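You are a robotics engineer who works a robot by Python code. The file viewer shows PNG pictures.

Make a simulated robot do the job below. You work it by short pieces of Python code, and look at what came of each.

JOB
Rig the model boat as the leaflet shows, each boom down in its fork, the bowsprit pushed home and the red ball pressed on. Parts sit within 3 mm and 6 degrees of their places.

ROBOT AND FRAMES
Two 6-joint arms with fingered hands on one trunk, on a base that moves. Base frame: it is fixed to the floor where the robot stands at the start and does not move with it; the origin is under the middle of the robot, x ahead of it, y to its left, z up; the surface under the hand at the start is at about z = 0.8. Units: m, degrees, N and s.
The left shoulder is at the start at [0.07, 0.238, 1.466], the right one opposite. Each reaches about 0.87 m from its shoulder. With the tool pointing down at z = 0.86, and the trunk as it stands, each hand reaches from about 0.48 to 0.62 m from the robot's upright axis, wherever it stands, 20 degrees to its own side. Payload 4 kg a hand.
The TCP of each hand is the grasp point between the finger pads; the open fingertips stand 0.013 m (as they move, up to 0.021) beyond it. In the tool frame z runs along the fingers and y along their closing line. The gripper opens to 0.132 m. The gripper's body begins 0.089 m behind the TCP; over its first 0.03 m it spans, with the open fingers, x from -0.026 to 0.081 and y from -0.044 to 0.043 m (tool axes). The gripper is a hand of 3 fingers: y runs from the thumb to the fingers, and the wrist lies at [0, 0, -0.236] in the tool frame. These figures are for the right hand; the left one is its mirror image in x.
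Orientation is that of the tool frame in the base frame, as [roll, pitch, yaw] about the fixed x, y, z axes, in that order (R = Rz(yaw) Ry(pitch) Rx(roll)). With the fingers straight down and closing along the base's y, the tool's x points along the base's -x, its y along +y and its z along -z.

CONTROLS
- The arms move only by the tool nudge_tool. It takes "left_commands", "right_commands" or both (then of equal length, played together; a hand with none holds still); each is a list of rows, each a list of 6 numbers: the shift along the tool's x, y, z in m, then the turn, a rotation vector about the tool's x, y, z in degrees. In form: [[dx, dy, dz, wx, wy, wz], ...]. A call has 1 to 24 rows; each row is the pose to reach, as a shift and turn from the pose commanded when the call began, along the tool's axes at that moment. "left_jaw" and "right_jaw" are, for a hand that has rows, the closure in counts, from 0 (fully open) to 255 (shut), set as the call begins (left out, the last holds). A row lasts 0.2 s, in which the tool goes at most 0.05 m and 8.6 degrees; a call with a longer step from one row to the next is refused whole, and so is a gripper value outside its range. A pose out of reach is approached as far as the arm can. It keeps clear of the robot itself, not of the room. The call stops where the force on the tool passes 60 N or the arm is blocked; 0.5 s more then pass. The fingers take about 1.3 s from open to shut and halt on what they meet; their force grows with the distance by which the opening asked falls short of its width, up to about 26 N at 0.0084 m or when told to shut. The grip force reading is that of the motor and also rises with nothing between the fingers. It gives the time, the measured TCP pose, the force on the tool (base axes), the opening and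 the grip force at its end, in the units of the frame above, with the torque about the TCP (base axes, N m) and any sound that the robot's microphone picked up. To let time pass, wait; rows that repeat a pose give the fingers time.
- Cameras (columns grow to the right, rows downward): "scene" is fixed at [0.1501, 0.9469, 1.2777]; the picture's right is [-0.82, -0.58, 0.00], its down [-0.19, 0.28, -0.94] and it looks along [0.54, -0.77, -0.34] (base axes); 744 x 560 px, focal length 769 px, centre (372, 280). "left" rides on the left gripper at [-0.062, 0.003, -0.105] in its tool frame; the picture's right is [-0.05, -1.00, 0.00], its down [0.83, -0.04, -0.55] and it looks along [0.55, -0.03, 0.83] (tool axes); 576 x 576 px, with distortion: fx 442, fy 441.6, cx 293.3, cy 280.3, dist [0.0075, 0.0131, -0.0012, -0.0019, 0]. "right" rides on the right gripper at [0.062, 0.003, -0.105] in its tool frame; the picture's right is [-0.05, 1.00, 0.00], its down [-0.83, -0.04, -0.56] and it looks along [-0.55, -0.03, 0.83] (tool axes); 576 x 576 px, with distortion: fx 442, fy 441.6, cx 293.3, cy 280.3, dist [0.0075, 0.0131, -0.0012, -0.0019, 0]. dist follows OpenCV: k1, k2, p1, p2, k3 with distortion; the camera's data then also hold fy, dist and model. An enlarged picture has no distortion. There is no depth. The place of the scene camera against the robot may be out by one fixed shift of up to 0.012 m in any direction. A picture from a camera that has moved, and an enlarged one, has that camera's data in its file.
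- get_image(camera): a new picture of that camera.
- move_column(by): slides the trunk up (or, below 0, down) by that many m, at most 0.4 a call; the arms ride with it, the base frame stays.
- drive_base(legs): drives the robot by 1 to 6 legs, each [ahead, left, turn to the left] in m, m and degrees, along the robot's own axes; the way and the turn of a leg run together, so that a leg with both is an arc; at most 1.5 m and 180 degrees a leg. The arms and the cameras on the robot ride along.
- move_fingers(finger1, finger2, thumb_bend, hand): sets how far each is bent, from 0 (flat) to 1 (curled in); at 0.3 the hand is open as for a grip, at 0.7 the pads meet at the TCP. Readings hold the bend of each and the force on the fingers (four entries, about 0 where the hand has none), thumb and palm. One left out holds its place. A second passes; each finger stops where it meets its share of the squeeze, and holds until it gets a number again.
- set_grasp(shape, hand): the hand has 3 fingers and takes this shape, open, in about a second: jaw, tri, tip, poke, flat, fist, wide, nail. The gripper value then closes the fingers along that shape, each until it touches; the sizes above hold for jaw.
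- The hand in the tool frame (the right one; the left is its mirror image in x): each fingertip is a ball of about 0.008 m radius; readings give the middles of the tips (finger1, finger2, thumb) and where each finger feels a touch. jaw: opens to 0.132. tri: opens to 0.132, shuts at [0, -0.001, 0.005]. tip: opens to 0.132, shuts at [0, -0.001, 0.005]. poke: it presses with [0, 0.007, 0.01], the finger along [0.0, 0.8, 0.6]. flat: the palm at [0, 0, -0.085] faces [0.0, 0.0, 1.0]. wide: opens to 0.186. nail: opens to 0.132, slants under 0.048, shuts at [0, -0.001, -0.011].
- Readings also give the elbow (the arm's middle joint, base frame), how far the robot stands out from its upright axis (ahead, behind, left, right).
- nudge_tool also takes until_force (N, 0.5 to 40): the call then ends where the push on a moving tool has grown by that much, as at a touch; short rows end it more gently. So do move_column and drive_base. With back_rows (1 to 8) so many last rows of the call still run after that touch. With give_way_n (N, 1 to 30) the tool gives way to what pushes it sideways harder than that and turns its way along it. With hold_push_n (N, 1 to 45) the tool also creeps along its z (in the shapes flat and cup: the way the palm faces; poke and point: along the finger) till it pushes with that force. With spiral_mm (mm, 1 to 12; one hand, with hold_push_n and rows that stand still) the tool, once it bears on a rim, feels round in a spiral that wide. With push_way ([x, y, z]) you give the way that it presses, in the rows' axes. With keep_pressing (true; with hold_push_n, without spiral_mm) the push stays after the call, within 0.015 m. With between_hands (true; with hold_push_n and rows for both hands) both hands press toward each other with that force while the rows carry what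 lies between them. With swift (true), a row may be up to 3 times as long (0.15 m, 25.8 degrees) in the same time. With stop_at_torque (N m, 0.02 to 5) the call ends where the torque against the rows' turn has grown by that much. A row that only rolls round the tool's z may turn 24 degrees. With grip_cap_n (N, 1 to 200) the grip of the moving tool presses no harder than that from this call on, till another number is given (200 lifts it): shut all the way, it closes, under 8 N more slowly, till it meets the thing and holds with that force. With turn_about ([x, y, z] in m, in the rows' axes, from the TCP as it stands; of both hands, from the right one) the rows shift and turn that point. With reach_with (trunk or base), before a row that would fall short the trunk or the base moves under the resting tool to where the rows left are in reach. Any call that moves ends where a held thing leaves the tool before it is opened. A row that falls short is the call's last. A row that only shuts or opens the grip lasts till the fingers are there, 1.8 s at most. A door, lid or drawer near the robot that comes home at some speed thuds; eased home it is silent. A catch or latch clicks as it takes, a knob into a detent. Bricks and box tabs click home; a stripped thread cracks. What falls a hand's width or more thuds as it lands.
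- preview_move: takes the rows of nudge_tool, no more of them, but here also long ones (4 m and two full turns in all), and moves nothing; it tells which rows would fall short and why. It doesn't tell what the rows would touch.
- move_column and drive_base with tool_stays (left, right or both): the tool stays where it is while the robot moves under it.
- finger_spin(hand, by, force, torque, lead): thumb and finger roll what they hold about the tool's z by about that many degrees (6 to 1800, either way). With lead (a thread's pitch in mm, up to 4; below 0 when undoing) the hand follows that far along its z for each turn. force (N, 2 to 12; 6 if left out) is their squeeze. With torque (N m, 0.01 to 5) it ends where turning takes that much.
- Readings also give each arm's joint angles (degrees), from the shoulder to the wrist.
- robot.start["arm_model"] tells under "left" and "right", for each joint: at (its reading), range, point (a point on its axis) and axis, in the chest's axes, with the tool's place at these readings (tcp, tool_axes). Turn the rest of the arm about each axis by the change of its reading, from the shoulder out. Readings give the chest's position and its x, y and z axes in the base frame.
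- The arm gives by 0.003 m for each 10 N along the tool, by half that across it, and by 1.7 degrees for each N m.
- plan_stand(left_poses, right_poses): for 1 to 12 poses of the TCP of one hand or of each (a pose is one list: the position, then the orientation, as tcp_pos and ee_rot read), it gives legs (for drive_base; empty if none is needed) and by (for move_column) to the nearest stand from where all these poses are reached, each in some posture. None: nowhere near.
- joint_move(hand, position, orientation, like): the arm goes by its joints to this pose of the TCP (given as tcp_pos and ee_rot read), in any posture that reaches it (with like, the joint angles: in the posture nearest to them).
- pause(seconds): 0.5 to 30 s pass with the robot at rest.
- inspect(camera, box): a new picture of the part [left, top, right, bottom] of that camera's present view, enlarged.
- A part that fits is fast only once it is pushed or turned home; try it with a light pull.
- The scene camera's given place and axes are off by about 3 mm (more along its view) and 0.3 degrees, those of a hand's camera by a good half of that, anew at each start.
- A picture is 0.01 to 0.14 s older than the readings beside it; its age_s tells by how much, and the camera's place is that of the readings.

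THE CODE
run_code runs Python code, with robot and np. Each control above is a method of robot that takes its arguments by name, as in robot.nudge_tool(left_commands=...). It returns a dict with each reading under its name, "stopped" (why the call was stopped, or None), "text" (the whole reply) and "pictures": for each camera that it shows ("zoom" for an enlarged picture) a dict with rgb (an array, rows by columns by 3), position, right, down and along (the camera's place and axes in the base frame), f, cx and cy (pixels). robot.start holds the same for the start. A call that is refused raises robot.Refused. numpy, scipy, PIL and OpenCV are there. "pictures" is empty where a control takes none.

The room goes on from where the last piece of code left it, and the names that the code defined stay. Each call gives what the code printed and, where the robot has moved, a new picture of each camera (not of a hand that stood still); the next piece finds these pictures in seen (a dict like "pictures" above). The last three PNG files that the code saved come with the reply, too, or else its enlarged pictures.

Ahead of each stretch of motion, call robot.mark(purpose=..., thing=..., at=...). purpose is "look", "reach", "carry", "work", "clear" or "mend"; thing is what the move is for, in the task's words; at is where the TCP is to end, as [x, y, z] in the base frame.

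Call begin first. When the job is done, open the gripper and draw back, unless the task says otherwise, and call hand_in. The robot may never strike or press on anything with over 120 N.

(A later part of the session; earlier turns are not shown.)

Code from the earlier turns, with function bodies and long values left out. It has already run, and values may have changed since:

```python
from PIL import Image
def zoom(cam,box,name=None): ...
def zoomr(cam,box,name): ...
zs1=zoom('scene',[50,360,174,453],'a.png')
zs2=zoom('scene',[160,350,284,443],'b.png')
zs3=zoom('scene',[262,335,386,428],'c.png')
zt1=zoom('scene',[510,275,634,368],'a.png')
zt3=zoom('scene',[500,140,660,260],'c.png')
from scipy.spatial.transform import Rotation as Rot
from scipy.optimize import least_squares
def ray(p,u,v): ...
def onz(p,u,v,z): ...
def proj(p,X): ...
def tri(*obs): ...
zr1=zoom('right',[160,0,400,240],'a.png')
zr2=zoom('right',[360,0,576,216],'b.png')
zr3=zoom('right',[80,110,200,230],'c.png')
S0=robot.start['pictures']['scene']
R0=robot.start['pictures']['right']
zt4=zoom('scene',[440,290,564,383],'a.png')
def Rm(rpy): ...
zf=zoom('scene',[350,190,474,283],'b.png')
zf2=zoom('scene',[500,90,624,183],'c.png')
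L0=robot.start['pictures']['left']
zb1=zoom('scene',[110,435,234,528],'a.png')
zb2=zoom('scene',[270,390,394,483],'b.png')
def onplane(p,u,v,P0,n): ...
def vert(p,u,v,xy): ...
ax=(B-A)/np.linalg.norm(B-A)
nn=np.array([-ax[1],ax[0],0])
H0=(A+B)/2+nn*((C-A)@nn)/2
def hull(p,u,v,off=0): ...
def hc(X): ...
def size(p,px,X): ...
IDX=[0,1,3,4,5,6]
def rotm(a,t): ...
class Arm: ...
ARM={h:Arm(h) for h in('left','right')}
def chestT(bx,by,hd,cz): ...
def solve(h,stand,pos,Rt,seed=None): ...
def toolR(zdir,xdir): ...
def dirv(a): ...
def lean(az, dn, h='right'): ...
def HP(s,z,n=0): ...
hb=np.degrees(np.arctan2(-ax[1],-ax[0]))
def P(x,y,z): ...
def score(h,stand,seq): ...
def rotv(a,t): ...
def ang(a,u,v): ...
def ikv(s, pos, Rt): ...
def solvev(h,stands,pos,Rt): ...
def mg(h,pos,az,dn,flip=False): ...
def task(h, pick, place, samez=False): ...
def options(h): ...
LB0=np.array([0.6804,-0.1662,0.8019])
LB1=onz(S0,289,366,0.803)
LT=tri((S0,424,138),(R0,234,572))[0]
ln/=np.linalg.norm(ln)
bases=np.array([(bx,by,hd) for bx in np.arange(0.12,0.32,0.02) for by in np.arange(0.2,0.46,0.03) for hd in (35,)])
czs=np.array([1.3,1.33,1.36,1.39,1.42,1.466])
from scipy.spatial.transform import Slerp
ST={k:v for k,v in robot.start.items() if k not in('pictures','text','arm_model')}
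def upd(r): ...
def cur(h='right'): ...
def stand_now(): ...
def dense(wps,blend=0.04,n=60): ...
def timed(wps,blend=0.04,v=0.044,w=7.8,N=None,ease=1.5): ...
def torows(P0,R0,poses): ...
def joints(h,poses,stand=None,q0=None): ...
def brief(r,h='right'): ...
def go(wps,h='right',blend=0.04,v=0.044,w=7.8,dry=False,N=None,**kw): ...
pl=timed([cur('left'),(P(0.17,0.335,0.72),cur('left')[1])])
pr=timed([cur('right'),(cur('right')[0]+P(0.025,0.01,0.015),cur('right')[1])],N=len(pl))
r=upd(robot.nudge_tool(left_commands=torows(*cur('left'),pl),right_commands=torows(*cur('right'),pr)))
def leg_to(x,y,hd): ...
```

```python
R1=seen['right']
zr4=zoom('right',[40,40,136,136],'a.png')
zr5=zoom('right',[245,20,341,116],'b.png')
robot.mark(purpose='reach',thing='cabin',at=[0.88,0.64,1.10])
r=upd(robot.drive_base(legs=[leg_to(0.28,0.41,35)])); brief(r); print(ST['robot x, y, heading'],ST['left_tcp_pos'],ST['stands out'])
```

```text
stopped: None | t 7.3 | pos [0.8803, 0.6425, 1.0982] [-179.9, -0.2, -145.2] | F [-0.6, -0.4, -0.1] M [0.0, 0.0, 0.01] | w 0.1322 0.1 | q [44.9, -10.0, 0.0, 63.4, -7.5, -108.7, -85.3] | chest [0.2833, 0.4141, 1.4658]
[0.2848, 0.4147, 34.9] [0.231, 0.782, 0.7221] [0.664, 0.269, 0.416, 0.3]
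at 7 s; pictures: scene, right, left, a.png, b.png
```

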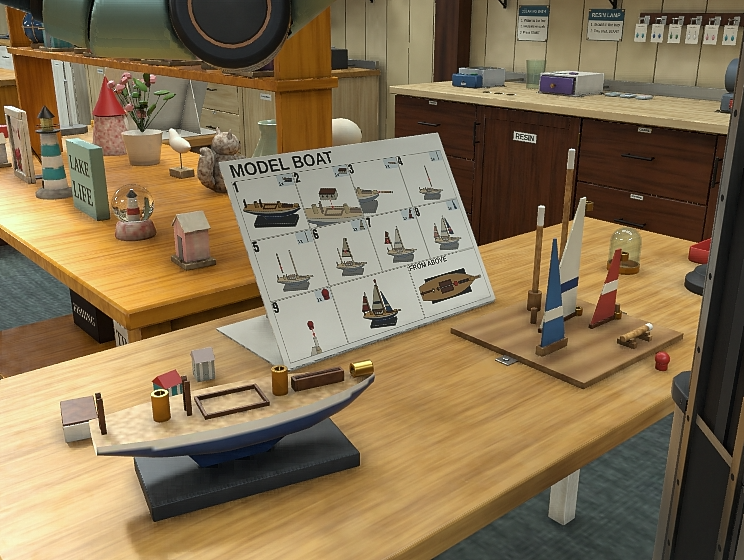

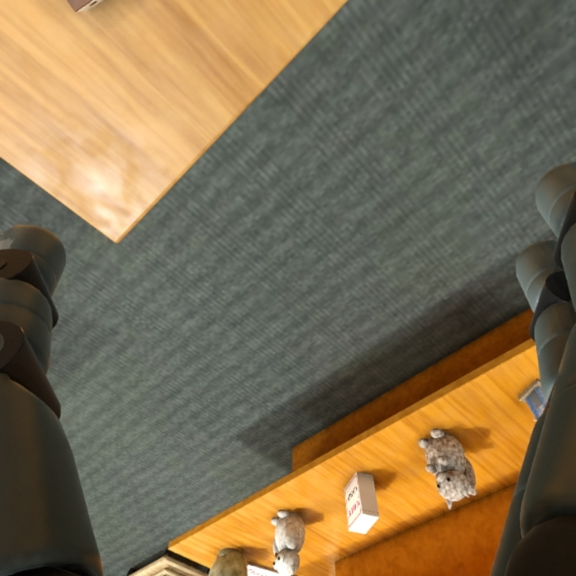

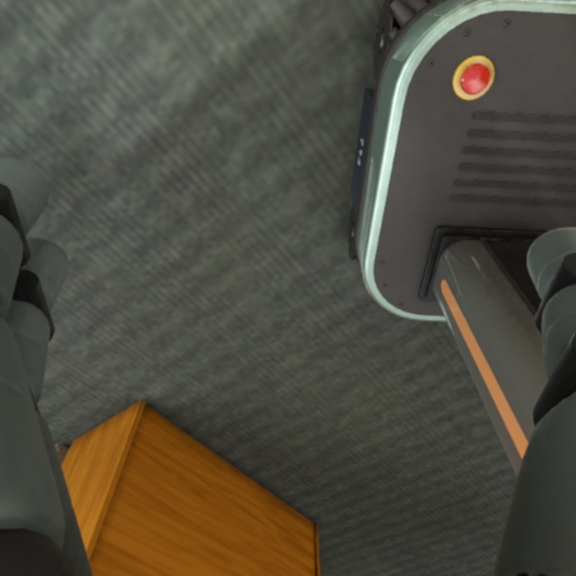

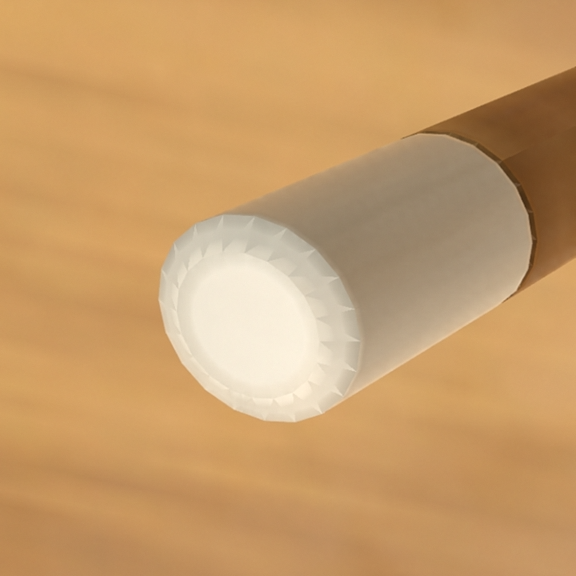

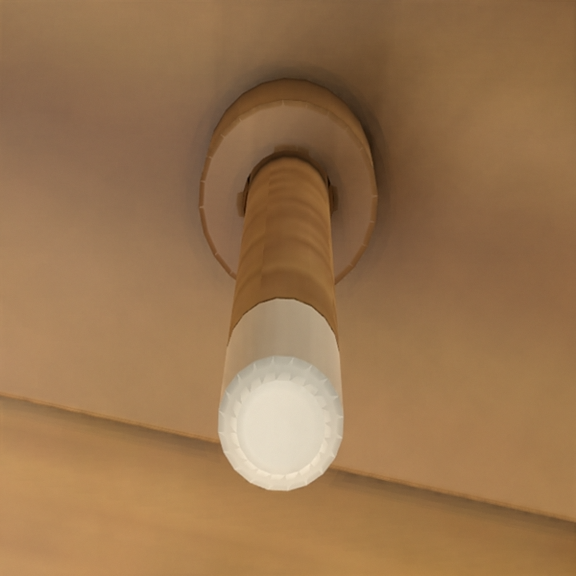

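```python
print('main top',tri((zr3,163,375),(zr4,247,326)),tri((zt3,334,45),(zr3,163,375),(zr4,247,326)))
print('miz top',tri((zr1,368,361),(zr5,281,430)),tri((zt3,193,309),(zr1,368,361),(zr5,281,430)))
CAB=P(0.897,0.488,0.818)
w=[(CAB+P(0,0,0.07),lean(149,90))]
go(w,dry=True)
robot.mark(purpose='reach',thing='cabin',at=CAB.tolist())
r=go(w,right_jaw=115)
print(ST['right_fingertips'],ST['right_bend'])
```

```text
main top (array([ 0.5853, -0.211 ,  1.0632]), [0.0006, 0.0006]) (array([ 0.5846, -0.2106,  1.0644]), [0.0008, 0.0006, 0.0009])
miz top (array([ 0.6026, -0.1499,  0.983 ]), [0.0004, 0.0004]) (array([ 0.6021, -0.15  ,  0.9836]), [0.0006, 0.0005, 0.0005])
10 rows; min margin 6.3 max dq [3. 2. 3. 2. 4. 7.]
[[  43.  -10.   65.   -8. -109.  -83.    6.]
 [  37.   -6.   68.   -5. -105.  -70.   10.]
 [  29.   -0.   67.   -0.  -96.  -49.   19.]
 [  26.    4.   62.    3.  -89.  -35.   26.]
 [  25.    6.   58.    5.  -83.  -27.   29.]]
every row is in reach
right fingertips at the last pose, as now bent (base frame): [[0.926, 0.558, 0.883], [0.946, 0.546, 0.883], [0.859, 0.424, 0.884]]
stopped: None | t 10.5 | pos [0.8991, 0.4878, 0.8863] [180.0, 0.1, 149.0] | F [0.2, -0.2, 0.4] M [-0.04, 0.05, -0.03] | w 0.0732 0.0 | q [26.6, 5.5, 0.0, 56.0, 4.9, -82.6, -27.3] | chest [0.2836, 0.4139, 1.4653]
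    right joints allow a turn about the tool's z of: [200.0, -140.0]
[[0.0125, 0.0443, 0.0054], [-0.0113, 0.0444, 0.0044], [0.0002, -0.0461, 0.0037]] [0.48, 0.48, 0.48]
at 10 s; pictures: scene, right
```

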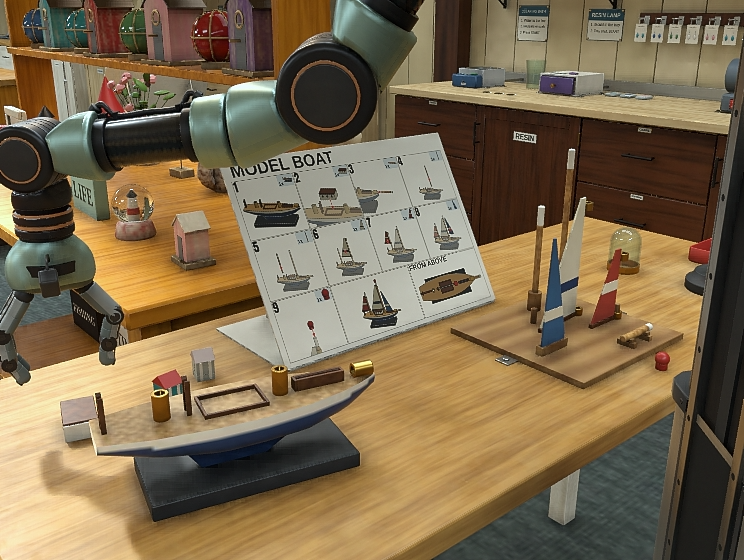

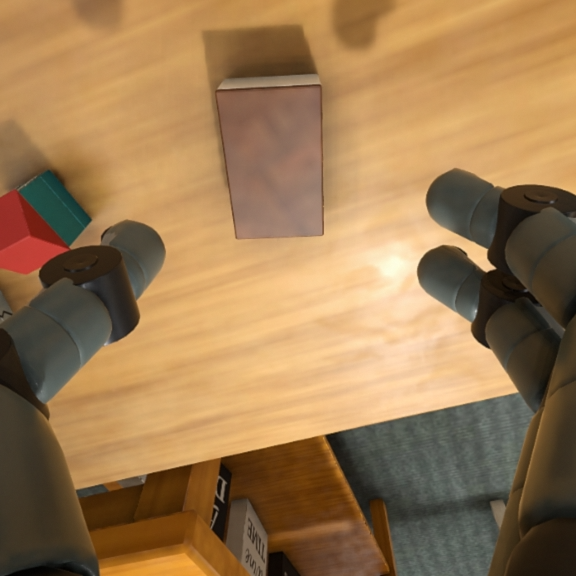

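```python
R2=seen['right']
zc=zoom('right',[180,60,372,252],'a.png')
zh=zoom('scene',[0,250,200,400],'b.png')
obs=[((78,391),(321.5,85)),((287,348),(216,91.5)),((259,213),(235.5,238.5)),((60,250),(324,236))]
cs=[]
for a,b in obs:
    X,e=tri((zs1,*a),(R2,*b)); cs.append(X); print(X,e,onz(R2,*b,0.8245))
cs=np.array(cs); print(cs.mean(0),[np.linalg.norm(cs[i]-cs[(i+1)%4]).round(4) for i in range(4)],[np.degrees(np.arctan2(*(cs[(i+1)%4]-cs[i])[[1,0]])).round(1) for i in range(4)])
Pc,Rc=cur()
for t in ST['right_fingertips']: print(proj(R2,Pc+Rc@np.array(t)),proj(zh,Pc+Rc@np.array(t)))
print(Rc.T@(R2['position']-Pc),Rc.T@R2['along'],Rc.T@R2['right'])
```

```text
[0.8779 0.5183 0.8267] [0.003, 0.003] [0.8766 0.5157 0.8245]
[0.8585 0.4868 0.828 ] [0.0023, 0.0023] [0.8578 0.4838 0.8245]
[0.9065 0.4579 0.8297] [0.0024, 0.0024] [0.9075 0.4533 0.8245]
[0.9277 0.4884 0.8276] [0.0031, 0.0031] [0.9275 0.4851 0.8245]
[0.8926 0.4878 0.828 ] [np.float64(0.037), np.float64(0.056), np.float64(0.0373), np.float64(0.0582)] [np.float64(-121.4), np.float64(-31.1), np.float64(55.1), np.float64(149.0)]
[453.7985 203.4329] [114.2405 479.7241]
[443.0851 279.4036] [111.6204 444.5173]
[129.6135 261.1633] [420.5798 405.8645]
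[ 0.0632  0.0038 -0.1045] [-0.5538 -0.0281  0.8322] [-0.0522  0.9987 -0.0009]
at 10 s; pictures: a.png, b.png
```

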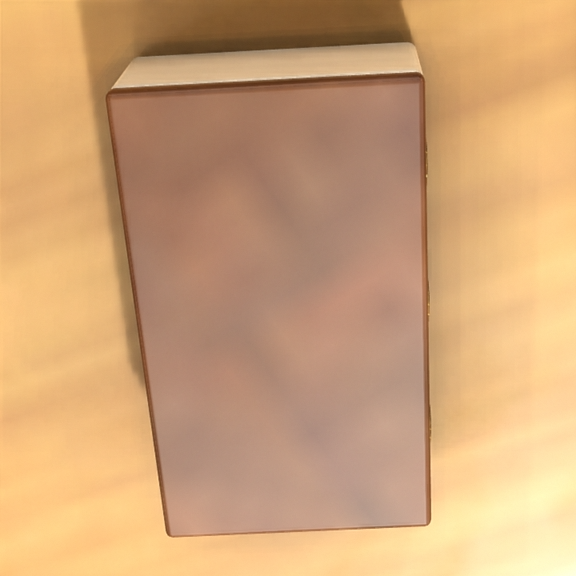

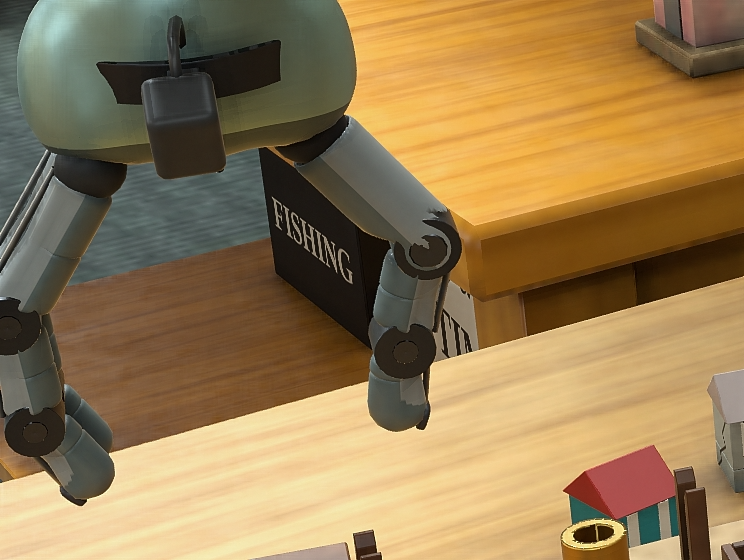

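```python
from PIL import ImageDraw
def crop(p,box,sc,name=None,marks=None,circ=None):
    im=Image.fromarray(p['rgb']).crop(box).resize((int((box[2]-box[0])*sc),int((box[3]-box[1])*sc)),Image.LANCZOS); d=ImageDraw.Draw(im)
    for m in (marks if marks is not None else []):
        x,y=(m[0]-box[0])*sc,(m[1]-box[1])*sc
        if len(m)>2: d.ellipse([x-m[2]*sc,y-m[2]*sc,x+m[2]*sc,y+m[2]*sc],outline=(255,0,0))
        d.line([x-4,y,x+4,y],fill=(0,255,0)); d.line([x,y-4,x,y+4],fill=(0,255,0))
    if name: im.save(name)
    return im
zf3=zoom('scene',[0,310,124,403])
def rad(p,X,r): return r*p['f']/((np.array(X)-p['position'])@p['along'])
tips3=[Pc+Rc@np.array(t) for t in ST['right_fingertips']]
print([ (proj(zf3,X),rad(zf3,X,0.008)) for X in tips3])
crop(zf3,(0,0,744,560),1,'a.png',[(143,402,43),(641,290,40)])
crop(zf,(0,100,744,540),1,'b.png',[(88,421,55),(218,448,56),(650,206,52)])
crop(zf2,(80,200,480,420),2,'c.png',[(144,356,32),(235,366,32),(421,277,31)])
```

```text
[(array([184.3263, 413.1348]), np.float64(42.66676503212009)), (array([180.1003, 356.3498]), np.float64(41.698675230192535)), (array([678.4212, 294.0066]), np.float64(40.582526437948246))]
at 10 s; pictures: a.png, b.png, c.png
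```

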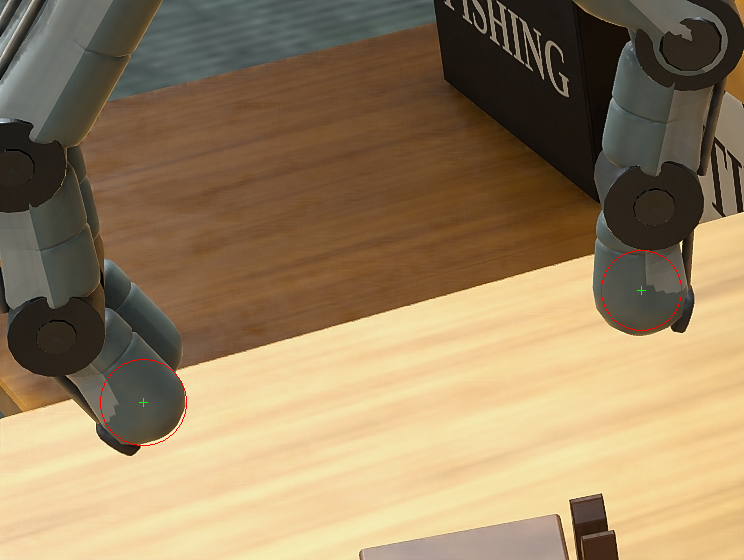

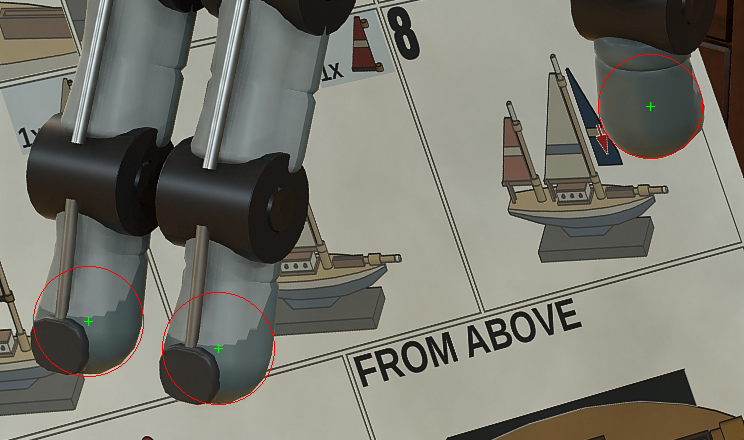

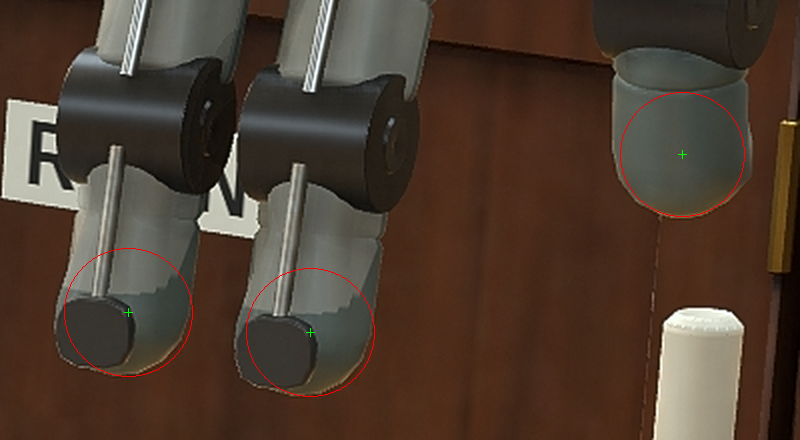

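```python
def corr(p,dp,dr):
    q=dict(p); R=Rot.from_rotvec(dr).as_matrix(); q['position']=np.array(p['position'])+dp
    for k in('right','down','along'): q[k]=R@np.array(p[k])
    return q
def camR(p): return np.stack([p['right'],p['down'],p['along']],1)
class Cal:
    def __init__(s): s.pts={}; s.known=[]; s.x=None; s.ns=3
    def add(s,name,p,u,v,sig=0.0003): s.pts.setdefault(name,[]).append((p,u,v,sig))
    def key(s,p): return tuple(np.round(p['position'],4))
    def isscene(s,p): return np.allclose(p['position'],S0['position'])
    def odo(s,x,k,X):
        if k==0: return np.zeros(3),np.zeros(3)
        o=x[12+3*(k-1):15+3*(k-1)]; dr=np.array([0,0,o[2]]); return np.array([o[0],o[1],0])+np.cross(dr,X-np.array([0.65,0.3,0.9])),dr
    def fix(s,p,x=None,own=True):
        x=s.x if x is None else x
        if s.isscene(p): return corr(p,x[0:3],x[3:6])
        Rc=camR(p); dp=Rc@x[6:9]; dr=Rc@x[9:12]; a,b=s.odo(x,STAND_OF.get(s.key(p),STAND),np.array(p['position'])); dp=dp+a; dr=dr+b
        if own and s.key(p) in s.keys:
            i=s.n0+3*s.keys.index(s.key(p)); dp=dp+x[i:i+3]
        return corr(p,dp,dr)
    def res(s,x):
        r=[x[0:3]/0.008,x[3:6]/np.radians(0.3),x[6:9]/0.0017,x[9:12]/np.radians(0.18)]
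        for k in range(s.ns): r.append(x[12+3*k:15+3*k]/np.array([s.odos,s.odos,s.odos]))
        r.append(x[s.n0:]/0.0005); s.err={}
        for n,ob in s.pts.items():
            if len(ob)<2: continue
            rs=[ray(s.fix(p,x),u,v)+(sg,) for p,u,v,sg in ob]; A=np.zeros((3,3)); b=np.zeros(3)
            for o,d,sg in rs: M=(np.eye(3)-np.outer(d,d))/sg**2; A+=M; b+=M@o
            X=np.linalg.solve(A,b); e=[np.cross(d,X-o) for o,d,sg in rs]; s.err[n]=(X,[round(1000*np.linalg.norm(a),1) for a in e])
            r+= [a/q[2] for a,q in zip(e,rs)]
        for i,(X,k,p,u,v,sg) in enumerate(s.known):
            o,d=ray(s.fix(p,x),u,v); e=np.cross(d,X+s.odo(x,k,X)[0]-o); r.append(e/sg); s.err['k%d'%i]=(X,round(1000*np.linalg.norm(e),1))
        return np.concatenate(r)
    def solve(s,odos=0.002,show=True):
        s.odos=odos; s.keys=sorted({s.key(p) for ob in s.pts.values() for p,*_ in ob if not s.isscene(p)}); s.n0=12+3*s.ns
        f=least_squares(s.res,np.zeros(s.n0+3*len(s.keys)),x_scale=0.001); s.x=f.x; s.res(f.x)
        print('cost',round(f.cost,1),'scene',(f.x[:3]*1000).round(1),np.degrees(f.x[3:6]).round(2),'hand',(f.x[6:9]*1000).round(1),np.degrees(f.x[9:12]).round(2),'odo',(f.x[12:s.n0]*1000).round(1))
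        if show:
            for n,e in s.err.items(): print(' ',n,*e)
cal=Cal(); STAND=1; STAND_OF={cal.key(R0):0,cal.key(R1):0,cal.key(R2):1}
for n,ob in {'maintop':[(zt3,334,45),(zr3,163,375),(zr4,247,326)],'miztop':[(zt3,193,309),(zr1,368,361),(zr5,281,430)],'peg':[(zt1,146,200),(zr1,524,122)],
  'mizhold':[(zt1,150,101),(zr1,352,216),(zr5,288,200)],'traycorner':[(zt4,65,227),(zr2,296,437),(R1,458,132)],'leaf':[(zt4,335,57),(zr1,313,419),(R1,280.5,144.5)],
  'c1':[(zs1,78,391),(zc,422,78)],'c2':[(zs1,287,348),(zc,108,95)],'c3':[(zs1,259,213),(zc,166,536)],'c4':[(zs1,60,250),(zc,430,525)]}.items():
    for o in ob: cal.add(n,*o)
def tipsof(st,h): 
    R=Rm(st[h+'_ee_rot']); return [np.array(st[h+'_tcp_pos'])+R@np.array(t) for t in st[h+'_fingertips']]
tl0=tipsof(robot.start,'left'); tr0=tipsof(robot.start,'right')
cal.known+=[(tl0[0],0,zf,88,420,.0012),(tl0[1],0,zf,218,447,.0012),(tl0[2],0,zf,650,204,.0012),(tr0[1],0,zf2,144,355,.0012),(tr0[0],0,zf2,235,365,.0012),(tr0[2],0,zf2,420,275,.0012),(tips3[0],1,zf3,142,400,.0012),(tips3[2],1,zf3,639,289,.0012)]
cal.solve(0.0003,False); cal.solve(0.004)
```

```text
cost 16.6 scene [  5.9  -9.  -10.9] [-0.31 -0.03  0.02] hand [-0.   1.1  1.1] [ 0.15 -0.09  0.  ] odo [ 0.1  0.1  0.  -0.   0.   0.   0.  -0.  -0. ]
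cost 14.5 scene [ 0.8 -4.1 -7.6] [-0.16 -0.08  0.14] hand [-0.3  1.2  0.7] [ 0.08 -0.06 -0.01] odo [ 2.9  3.7  1.5 -0.   0.  -0.  -0.  -0.  -0. ]
  maintop [ 0.5871 -0.2125  1.061 ] [np.float64(0.1), np.float64(0.1), np.float64(0.0)]
  miztop [ 0.6042 -0.1504  0.9807] [np.float64(0.1), np.float64(0.0), np.float64(0.1)]
  peg [ 0.5814 -0.0981  0.8341] [np.float64(0.1), np.float64(0.1)]
  mizhold [ 0.6037 -0.1501  0.8404] [np.float64(0.2), np.float64(0.3), np.float64(0.1)]
  traycorner [ 0.6766 -0.0093  0.809 ] [np.float64(0.0), np.float64(0.6), np.float64(0.6)]
  leaf [ 0.6795 -0.1661  0.8056] [np.float64(0.3), np.float64(0.4), np.float64(0.5)]
  c1 [0.8804 0.5182 0.8224] [np.float64(0.1), np.float64(0.1)]
  c2 [0.8611 0.4861 0.823 ] [np.float64(0.2), np.float64(0.2)]
  c3 [0.9115 0.4557 0.8234] [np.float64(0.0), np.float64(0.0)]
  c4 [0.9312 0.4878 0.823 ] [np.float64(0.1), np.float64(0.1)]
  k0 [0.5345 0.4126 1.0566] 0.7
  k1 [0.5103 0.4122 1.0577] 0.7
  k2 [0.5212 0.2631 1.0575] 1.3
  k3 [ 0.612  -0.0863  1.0776] 1.2
  k4 [ 0.5875 -0.0857  1.0772] 0.4
  k5 [ 0.6002 -0.235   1.078 ] 0.4
  k6 [0.9112 0.5322 0.8809] 0.4
  k7 [0.8752 0.4484 0.8826] 1.3
at 10 s; pictures: none, as the robot has not moved
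```

```python
def toread(X,k=None): return X-cal.odo(cal.x,STAND if k is None else k,X)[0]
def F(p):
    # calibrated camera, in the frame of the present readings
    q=cal.fix(p); a,b=cal.odo(cal.x,STAND,np.array(q['position'])); return corr(q,-a,-b)
def loc(*obs):
    X,e=tri(*[(F(p),u,v) for p,u,v in obs]); return X
cs=np.array([toread(cal.err[k][0]) for k in('c1','c2','c3','c4')]); print(cs.mean(0),[np.degrees(np.arctan2(*(cs[(i+1)%4]-cs[i])[[1,0]])).round(1) for i in range(4)])
print('cabin foot',vert(F(zs1),93,498,cs[0]))
CAB=cs.mean(0); CAB[2]=0.8205
robot.mark(purpose='reach',thing='cabin',at=CAB.tolist())
r=go([(CAB,lean(149,90))],v=0.025,right_jaw=140)
print(ST['right_fingertips'])
```

```text
[0.8934 0.4829 0.8229] [np.float64(-121.3), np.float64(-31.2), np.float64(58.4), np.float64(149.1)]
cabin foot [0.878  0.5144 0.7992]
stopped: None | t 12.0 | pos [0.8906, 0.4853, 0.8213] [180.0, 0.1, 149.0] | F [0.5, -0.1, -0.6] M [0.0, 0.03, 0.02] | w 0.0592 0.0 | q [31.2, 4.8, 0.0, 36.0, 4.4, -67.2, -28.4] | chest [0.2836, 0.4139, 1.4653]
    right joints allow a turn about the tool's z of: [200.0, -140.0]
[[0.012, 0.0374, 0.0052], [-0.0116, 0.038, 0.0058], [0.0001, -0.0373, 0.0037]]
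at 12 s; pictures: scene, right
```

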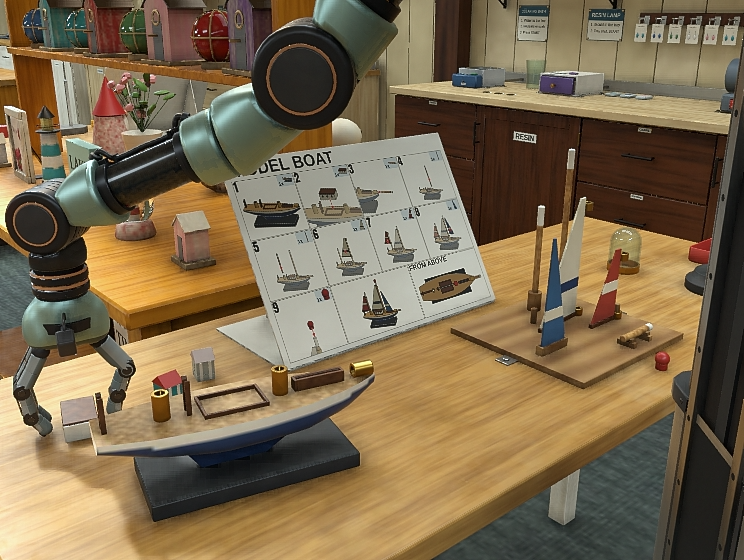

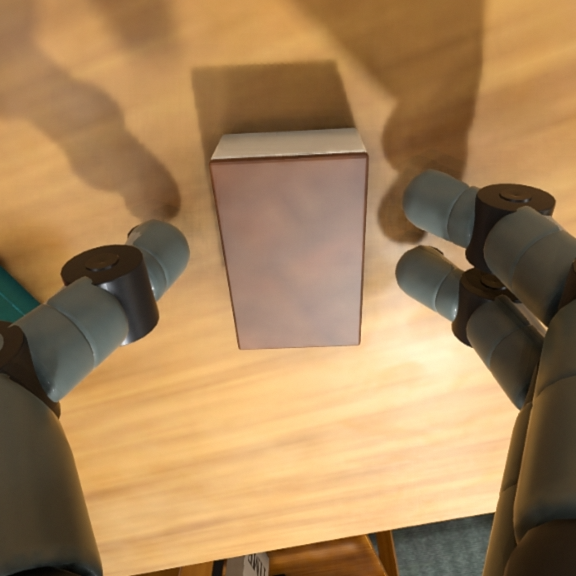

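```python
R3=seen['right']; STAND_OF[cal.key(R3)]=1
zc2=zoom('right',[170,120,410,360],'a.png')
Pc,Rc=cur()
print('cam in tool',Rc.T@(R3['position']-Pc))
print('cam move',R3['position']-R2['position'],'tcp move',Pc-np.array([0.8991,0.4878,0.8863]))
print(proj(F(zc2),cs))
```

```text
cam in tool [ 0.0608  0.0028 -0.105 ]
cam move [-0.0069 -0.0046 -0.0645] tcp move [-0.0085 -0.0025 -0.065 ]
[[474.9787  77.6752]
 [ 96.7222  96.9957]
 [165.1953 543.5734]
 [456.9969 533.2226]]
at 12 s; pictures: a.png
```

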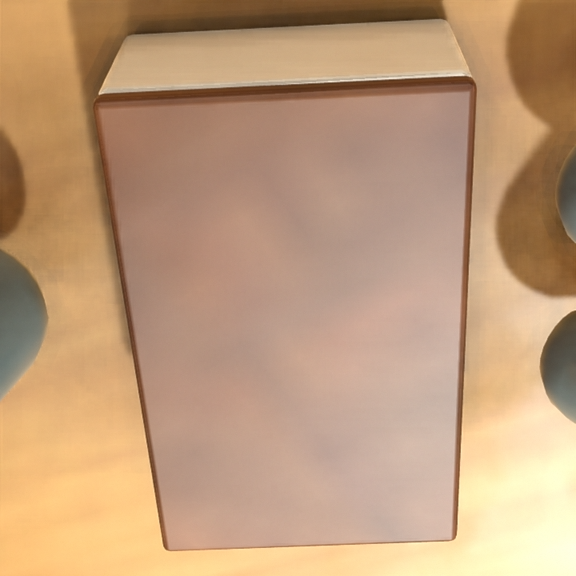

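```python
MP=np.array([0.062,0.0033,-0.1048])
MR=Rot.from_matrix([Rm(robot.start['right_ee_rot']).T@camR(R0),Rm([-179.9,-0.1,180]).T@camR(R1),Rm([180,0.1,149]).T@camR(R2),Rm([180,0.1,149]).T@camR(R3)]).mean().as_matrix()
def toolof(p):
    R=Rot.from_matrix(camR(p)@MR.T).as_matrix(); return np.array(p['position'])-R@MP,R
LAST={'p':R3}
def snap():
    p=robot.get_image(camera='right')['pictures']['right']; LAST['p']=p; STAND_OF[cal.key(p)]=STAND; return p
def cur(h='right'):
    if h=='right': return toolof(LAST['p'])
    return np.array(ST[h+'_tcp_pos'],float),Rm(ST[h+'_ee_rot'])
def upd(r):
    for k,v in r.items():
        if k not in('pictures','text'): ST[k]=v
    if 'right' in r.get('pictures',{}):
        LAST['p']=r['pictures']['right']; STAND_OF[cal.key(LAST['p'])]=STAND
    else: snap()
    return r
for k,uv in zip(('c1','c2','c3','c4'),((475,83),(95,102),(165,550),(455,540))): cal.add(k,zc2,*uv)
Pc,Rc=cur(); print(Pc,Rc.T@(cs.mean(0)-Pc))
def grip(j,cap=None,n=1,**kw):
    if cap: kw['grip_cap_n']=cap
    r=upd(robot.nudge_tool(right_commands=[[0,0,0,0,0,0]]*n,right_jaw=j,**kw)); brief(r); print('   fingers',ST['right_finger forces'],ST['right_fingertips'],ST['right_bend']); return r
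r=grip(255,12); print(list(r['pictures']))
```

```text
[0.8913 0.4841 0.8215] [-0.0024  0.0001 -0.0014]
stopped: None | t 13.5 | pos [0.8906, 0.4849, 0.8212] [180.0, 0.1, 149.0] | F [-0.5, 0.0, 0.8] M [-0.02, 0.01, 0.04] | w 0.0329 11.4 | q [31.1, 4.8, 0.0, 36.0, 4.4, -67.2, -28.4] | chest [0.2837, 0.4139, 1.4653]
    right joints allow a turn about the tool's z of: [200.0, -140.0]
   fingers [4.0, 4.4, 0.1, 0.0, 8.6, 0.0] [[0.0124, 0.024, 0.0052], [-0.0124, 0.0237, 0.0057], [-0.0007, -0.0261, 0.0045]] [0.6, 0.6, 0.6]
[]
at 14 s; pictures: scene, right
```

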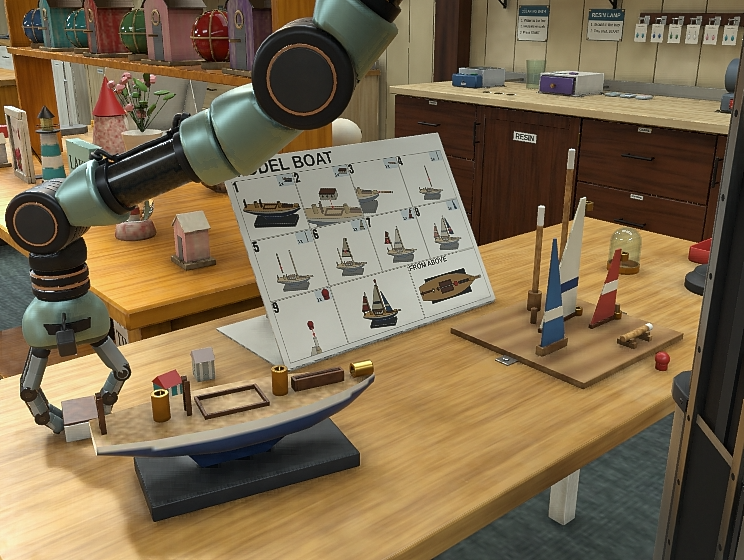

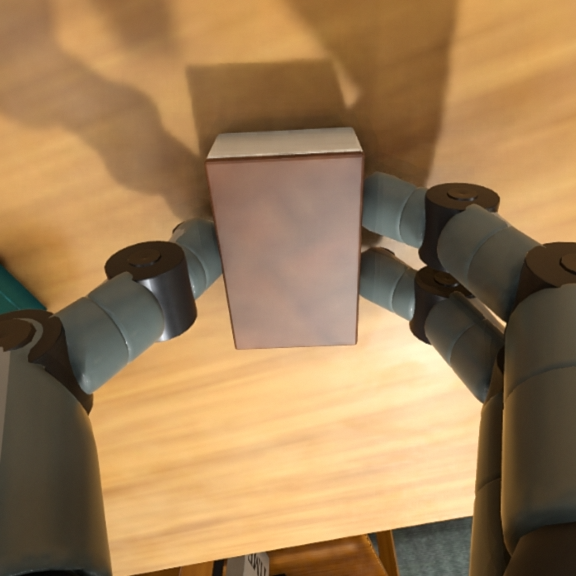

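```python
def hullframe(T):
    global H0,ax,nn,hb
    A=onz(F(zb1),264,523,T); B=onz(F(zb2),541,457,T); C=onz(F(zb1),150,212,T)
    ax=(B-A)/np.linalg.norm(B-A); nn=np.array([-ax[1],ax[0],0]); H0=(A+B)/2+nn*((C-A)@nn)/2; hb=np.degrees(np.arctan2(-ax[1],-ax[0])); print(H0,hb,np.linalg.norm(A-B),(C-A)@nn)
cal.solve(0.004,False)
hullframe(0.799)
print(hull(F(zs3),104,202),hull(F(zs3),110,345),hull(F(zs1),657,200))
fr=np.array([onz(F(zs2),*uv,0.8868) for uv in [(271,396),(658,309),(575,201),(204,280)]]); print(fr.mean(0),hc(fr.mean(0)))
FC=fr.mean(0)
Pc,Rc=cur(); Rt=lean(hb+180,90)
tgt=FC+Rt@np.array([0.0024,0.001,0]); tgt[2]=0.882+0.0225+0.028
w=[(Pc+P(0,0,0.135),lean(165,90)),(P(tgt[0]+0.02,tgt[1]+0.005,0.985),lean(hb+176,90)),(tgt,Rt)]
go(w,blend=[0.07,0.03],dry=True)
```

```text
cost 15.3 scene [ 1.4 -4.6 -8. ] [-0.18 -0.09  0.13] hand [-0.2  0.9  0.9] [ 0.06 -0.07 -0.  ] odo [ 2.4  3.5  1.6 -0.  -0.   0.   0.  -0.  -0. ]
[0.6721 0.4302 0.799 ] 61.128634771022696 0.22073029461525892 0.0988618199102135
(array([0.6529, 0.3953, 0.9096]), np.float64(0.0398)) (array([0.6529, 0.3954, 0.8815]), np.float64(0.0398)) (array([0.7132, 0.5048, 0.9094]), np.float64(-0.0851))
[0.6777 0.4428 0.8868] [-0.0137 -0.0012  0.8868]
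15 rows; min margin 6.4 max dq [ 4.  3. 13.  3.  9.  9.]
[[  27.    5.   44.    5.  -72.  -30.   28.]
 [  19.    6.   77.    6.  -96.  -45.   19.]
 [   7.    3.   98.    3. -105.  -73.   10.]
 [  -6.   -5.  115.   -5. -109. -105.    6.]
 [ -15.   -9.  114.   -9.  -98. -120.   14.]]
every row is in reach
right fingertips at the last pose, as now bent (base frame): [[0.65, 0.442, 0.928], [0.661, 0.463, 0.927], [0.699, 0.428, 0.929]]
at 14 s; pictures: scene
```

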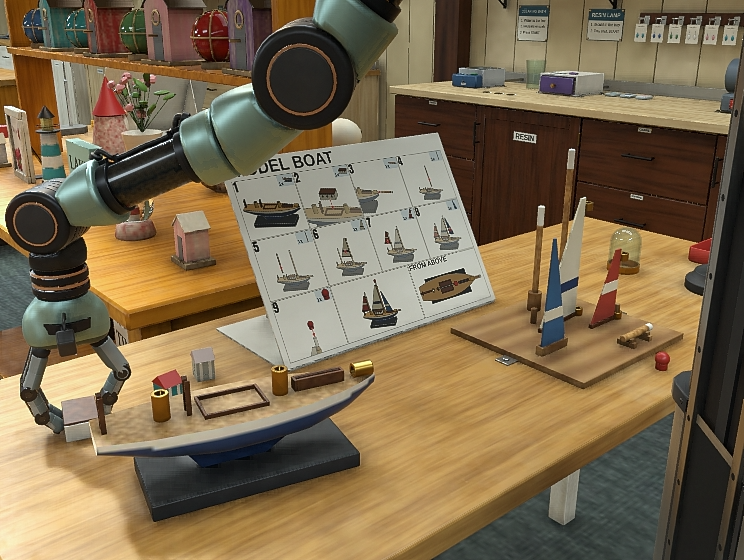

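```python
robot.mark(purpose='carry',thing='cabin',at=[float(tgt[0]),float(tgt[1]),0.904])
r=go(w,blend=[0.07,0.03])
print(cur()[0],tgt)
R4=LAST['p']
za=zoom('right',[140,0,440,300],'a.png')
zb_=zoom('scene',[170,335,294,428],'b.png')
```

```text
stopped: None | t 17.0 | pos [0.6759, 0.4396, 0.9336] [179.9, 0.2, -118.8] | F [0.2, 0.2, 0.6] M [0.02, 0.03, 0.0] | w 0.0319 11.6 | q [-14.0, -8.9, 0.0, 113.0, -8.3, -98.6, -119.9] | chest [0.2821, 0.4134, 1.4647]
    right joints allow a turn about the tool's z of: [290.0, -50.0]
[0.6758 0.4412 0.9331] [0.6756 0.4412 0.9325]
at 17 s; pictures: scene, right, a.png, b.png
```

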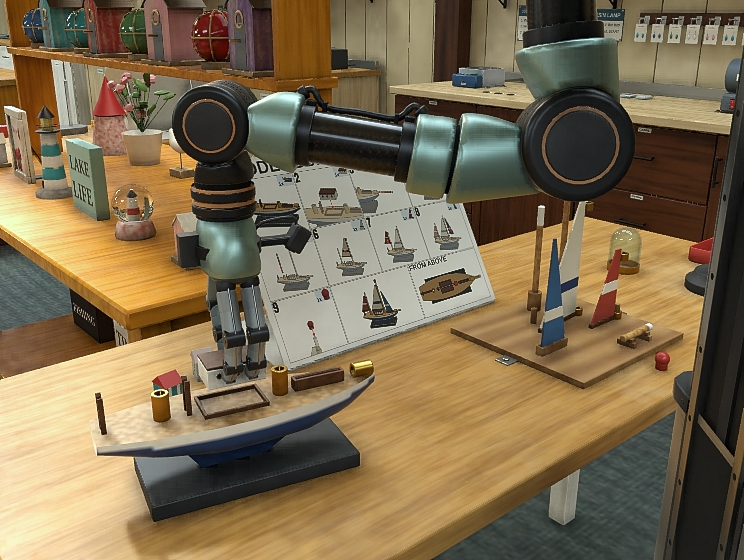

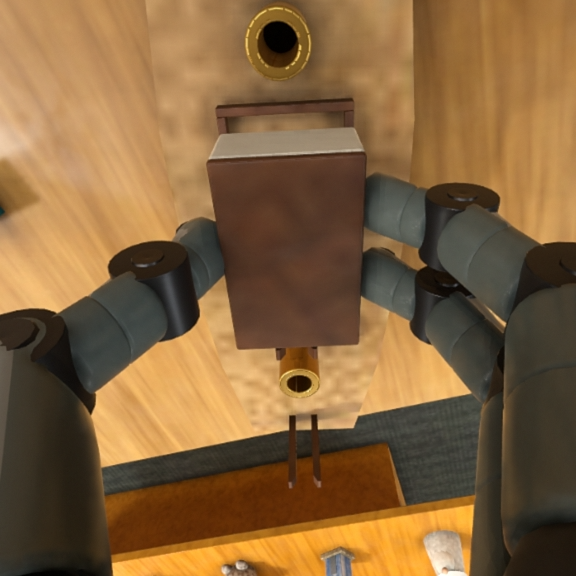

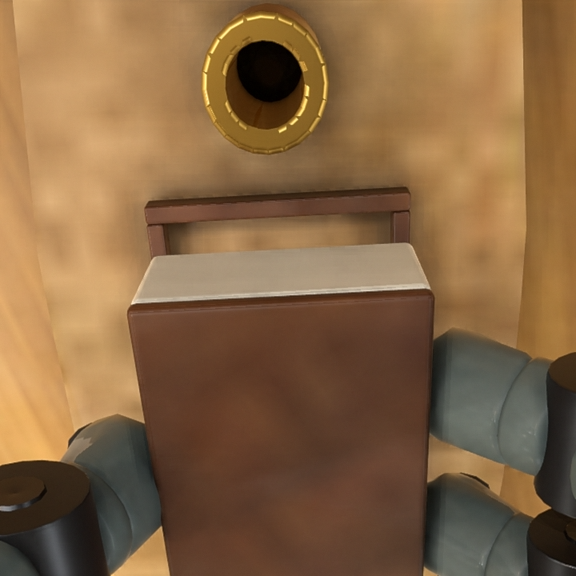

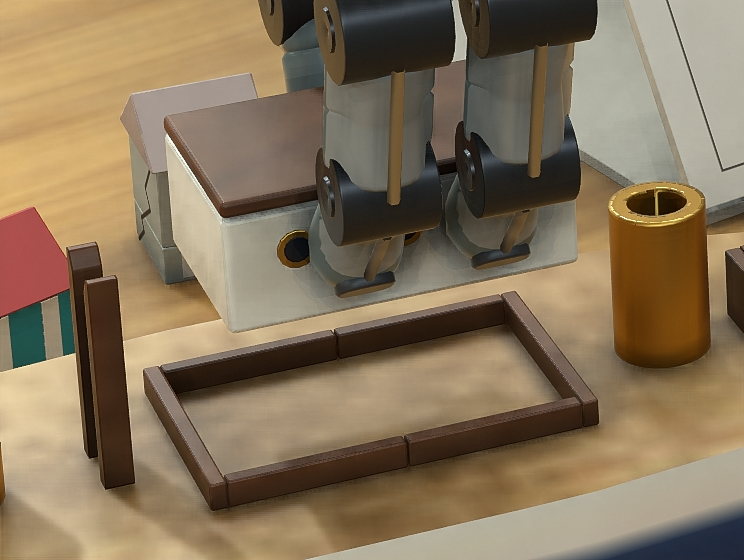

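```python
zc4=zoom('right',[195,85,375,265],'a.png')
zd4=zoom('right',[225,335,385,495],'b.png')
ze4=zoom('right',[230,0,326,96],'c.png')
```

```text
at 17 s; pictures: a.png, b.png, c.png
```

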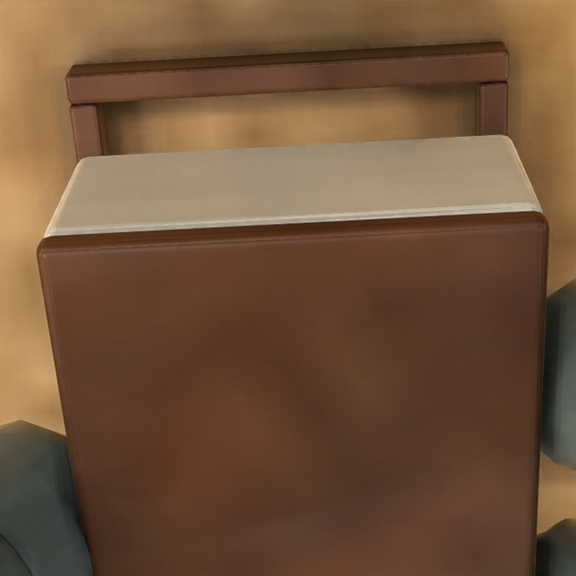

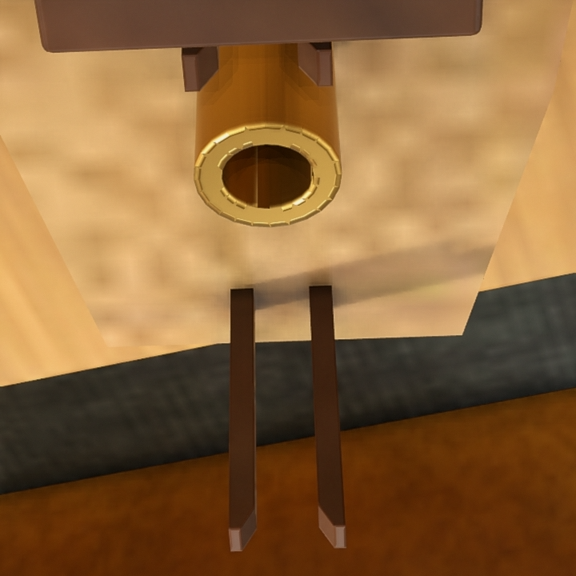

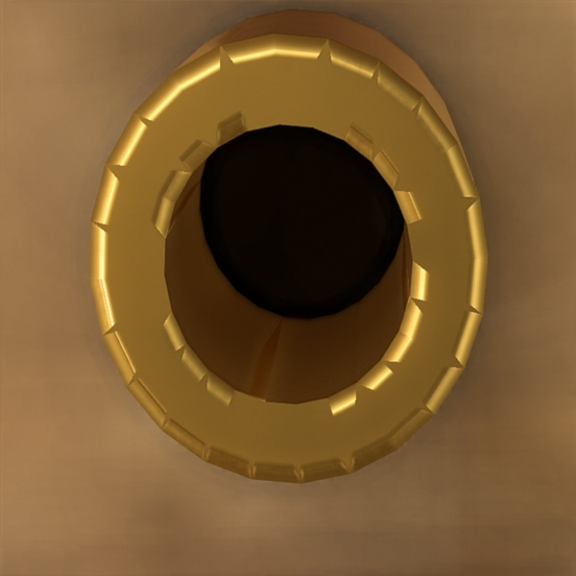

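```python
for n,ob in {'frSF':[(zs2,658,309),(zc4,508,50)],'frPF':[(zs2,575,201),(zc4,67,77)],'mainsock':[(zs3,104.5,202),(ze4,288,264)],'mizsock':[(zs1,657,200),(zd4,267,176)],
 'forkS':[(zs1,298,234),(zd4,339,537)],'forkP':[(zs1,286,197),(zd4,236,540)],'cbSF':[(zb_,577,261),(zc4,510,136)],'crSA':[(zb_,222,209),(zd4,481,35)],'crPA':[(zb_,165,117),(zd4,45,51)]}.items():
    for o_ in ob: cal.add(n,*o_)
cal.solve(0.0003,False); cal.solve(0.004)
G={k:toread(v[0]) for k,v in cal.err.items()}
ax=G['mainsock']-(G['forkS']+G['forkP'])/2; print(ax); ax[2]=0; ax/=np.linalg.norm(ax); nn=np.array([-ax[1],ax[0],0]); hb=np.degrees(np.arctan2(-ax[1],-ax[0])); H0=G['mainsock']-0.04*ax; print(hb)
for k in('frSF','frPF','mainsock','mizsock','forkS','forkP','cbSF','crSA','crPA'): print(k,hc(G[k]))
fz=(G['frSF'][2]+G['frPF'][2])/2
for uv in [(271,396),(204,280)]: print('frame aft',hc(onz(F(zs2),*uv,fz)))
for uv in [(103,103),(480,83)]: print('frame inner',hc(onz(F(zc4),*uv,fz)))
print('deck',vert(F(zs2),659,333,G['frSF']))
print('cabin bottom SA',hc(vert(F(zb_),232,332,G['crSA'])),'PF',hc(onz(F(zc4),80,158,G['cbSF'][2])))
for uv in [(38,248),(547,222)]: print('roof front',hc(onz(F(zc4),*uv,G['crSA'][2])))
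```

```text
cost 17.9 scene [  6.1  -8.6 -11.3] [-0.32 -0.04 -0.  ] hand [0.2 0.8 0.7] [ 0.09 -0.13 -0.02] odo [ 0.  0.  0. -0.  0.  0.  0.  0.  0.]
cost 17.4 scene [  4.1  -6.1 -10. ] [-0.28 -0.05  0.03] hand [0.3 0.6 0.2] [ 0.07 -0.13 -0.01] odo [ 0.6  1.6  1.8 -0.   0.   0.  -0.  -0.   0. ]
  maintop [ 0.5864 -0.2119  1.0614] [np.float64(0.1), np.float64(0.1), np.float64(0.1)]
  miztop [ 0.6035 -0.15    0.9812] [np.float64(0.0), np.float64(0.1), np.float64(0.1)]
  peg [ 0.5807 -0.0979  0.8351] [np.float64(0.1), np.float64(0.1)]
  mizhold [ 0.603  -0.1498  0.8415] [np.float64(0.2), np.float64(0.3), np.float64(0.1)]
  traycorner [ 0.6757 -0.0095  0.8101] [np.float64(0.0), np.float64(0.6), np.float64(0.6)]
  leaf [ 0.6785 -0.1659  0.8069] [np.float64(0.4), np.float64(0.4), np.float64(0.5)]
  c1 [0.8776 0.5168 0.8236] [np.float64(0.1), np.float64(0.1), np.float64(0.0)]
  c2 [0.8583 0.485  0.8242] [np.float64(0.2), np.float64(0.2), np.float64(0.0)]
  c3 [0.9085 0.4546 0.8245] [np.float64(0.1), np.float64(0.1), np.float64(0.1)]
  c4 [0.9281 0.4865 0.8241] [np.float64(0.1), np.float64(0.1), np.float64(0.1)]
  frSF [0.6431 0.4272 0.8875] [np.float64(0.0), np.float64(0.0)]
  frPF [0.6824 0.4059 0.8875] [np.float64(0.0), np.float64(0.0)]
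  mainsock [0.6534 0.3993 0.9106] [np.float64(0.0), np.float64(0.0)]
  mizsock [0.7133 0.5082 0.9102] [np.float64(0.0), np.float64(0.0)]
  forkS [0.7344 0.5605 0.9204] [np.float64(0.0), np.float64(0.0)]
  forkP [0.7461 0.5541 0.9204] [np.float64(0.1), np.float64(0.1)]
  cbSF [0.6463 0.4273 0.9128] [np.float64(0.0), np.float64(0.0)]
  crSA [0.6747 0.4796 0.9355] [np.float64(0.2), np.float64(0.2)]
  crPA [0.7076 0.4612 0.9359] [np.float64(0.0), np.float64(0.0)]
  k0 [0.5345 0.4126 1.0566] 0.8
  k1 [0.5103 0.4122 1.0577] 0.9
  k2 [0.5212 0.2631 1.0575] 1.2
  k3 [ 0.612  -0.0863  1.0776] 1.5
  k4 [ 0.5875 -0.0857  1.0772] 0.6
  k5 [ 0.6002 -0.235   1.078 ] 0.4
  k6 [0.9112 0.5322 0.8809] 0.7
  k7 [0.8752 0.4484 0.8826] 1.7
[-0.0871 -0.1578 -0.0098]
61.11209106291089
frSF [ 0.0205 -0.0225  0.8875]
frPF [0.0203 0.0222 0.8875]
mainsock [0.04   0.     0.9106]
mizsock [-0.0843  0.      0.9102]
forkS [-0.1403 -0.0067  0.9204]
forkP [-0.1403  0.0067  0.9204]
cbSF [ 0.0189 -0.0197  0.9128]
crSA [-0.0406 -0.02    0.9355]
crPA [-0.0403  0.0177  0.9359]
frame aft [-0.0465 -0.023   0.8875]
frame aft [-0.0466  0.0216  0.8875]
frame inner [0.0175 0.0189 0.8875]
frame inner [ 0.0175 -0.0197  0.8875]
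deck [0.6428 0.4256 0.8829]
cabin bottom SA [-0.0404 -0.02    0.913 ] PF [0.0189 0.0177 0.9128]
roof front [0.0187 0.0178 0.9355]
roof front [ 0.0187 -0.0197  0.9355]
at 17 s; pictures: none, as the robot has not moved
```

```python
cal.solve(0.001,False)
G={k:toread(v[0]) for k,v in cal.err.items()}
H0=G['mainsock']-0.04*ax
Pc,Rc=cur()
cabT={k:Rc.T@(G[k]-Pc) for k in('cbSF','crSA','crPA')}
r=go([(Pc-0.0023*ax+0.0006*nn+P(0,0,-0.023),Rc)],v=0.012)
P2,R2_=cur(); print(hc(P2)-hc(Pc))
for k in cabT: print(k,hc(P2+R2_@cabT[k]))
for k in('frSF','frPF'): print(k,hc(G[k]))
za=zoom('right',[185,85,395,295],'a.png')
zb_=zoom('scene',[170,345,294,438],'b.png')
```

```text
cost 17.8 scene [  5.7  -8.  -11. ] [-0.31 -0.05 -0.  ] hand [0.2 0.7 0.6] [ 0.08 -0.13 -0.02] odo [ 0.2  0.3  0.2  0.   0.  -0.   0.   0.   0. ]
stopped: None | t 18.1 | pos [0.677, 0.4436, 0.9091] [179.8, 0.2, -118.9] | F [-0.2, 0.0, -1.2] M [0.0, 0.02, 0.01] | w 0.0319 11.9 | q [-13.6, -8.3, 0.0, 108.5, -7.7, -94.7, -119.0] | chest [0.282, 0.4136, 1.4647]
    right joints allow a turn about the tool's z of: [290.0, -50.0]
[-0.0034 -0.0001 -0.0226]
cbSF [ 0.0155 -0.0198  0.8903]
crSA [-0.0439 -0.02    0.9129]
crPA [-0.0435  0.0176  0.9133]
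frSF [ 0.0206 -0.0224  0.8877]
frPF [0.0203 0.0222 0.8877]
at 18 s; pictures: scene, right, a.png, b.png
```

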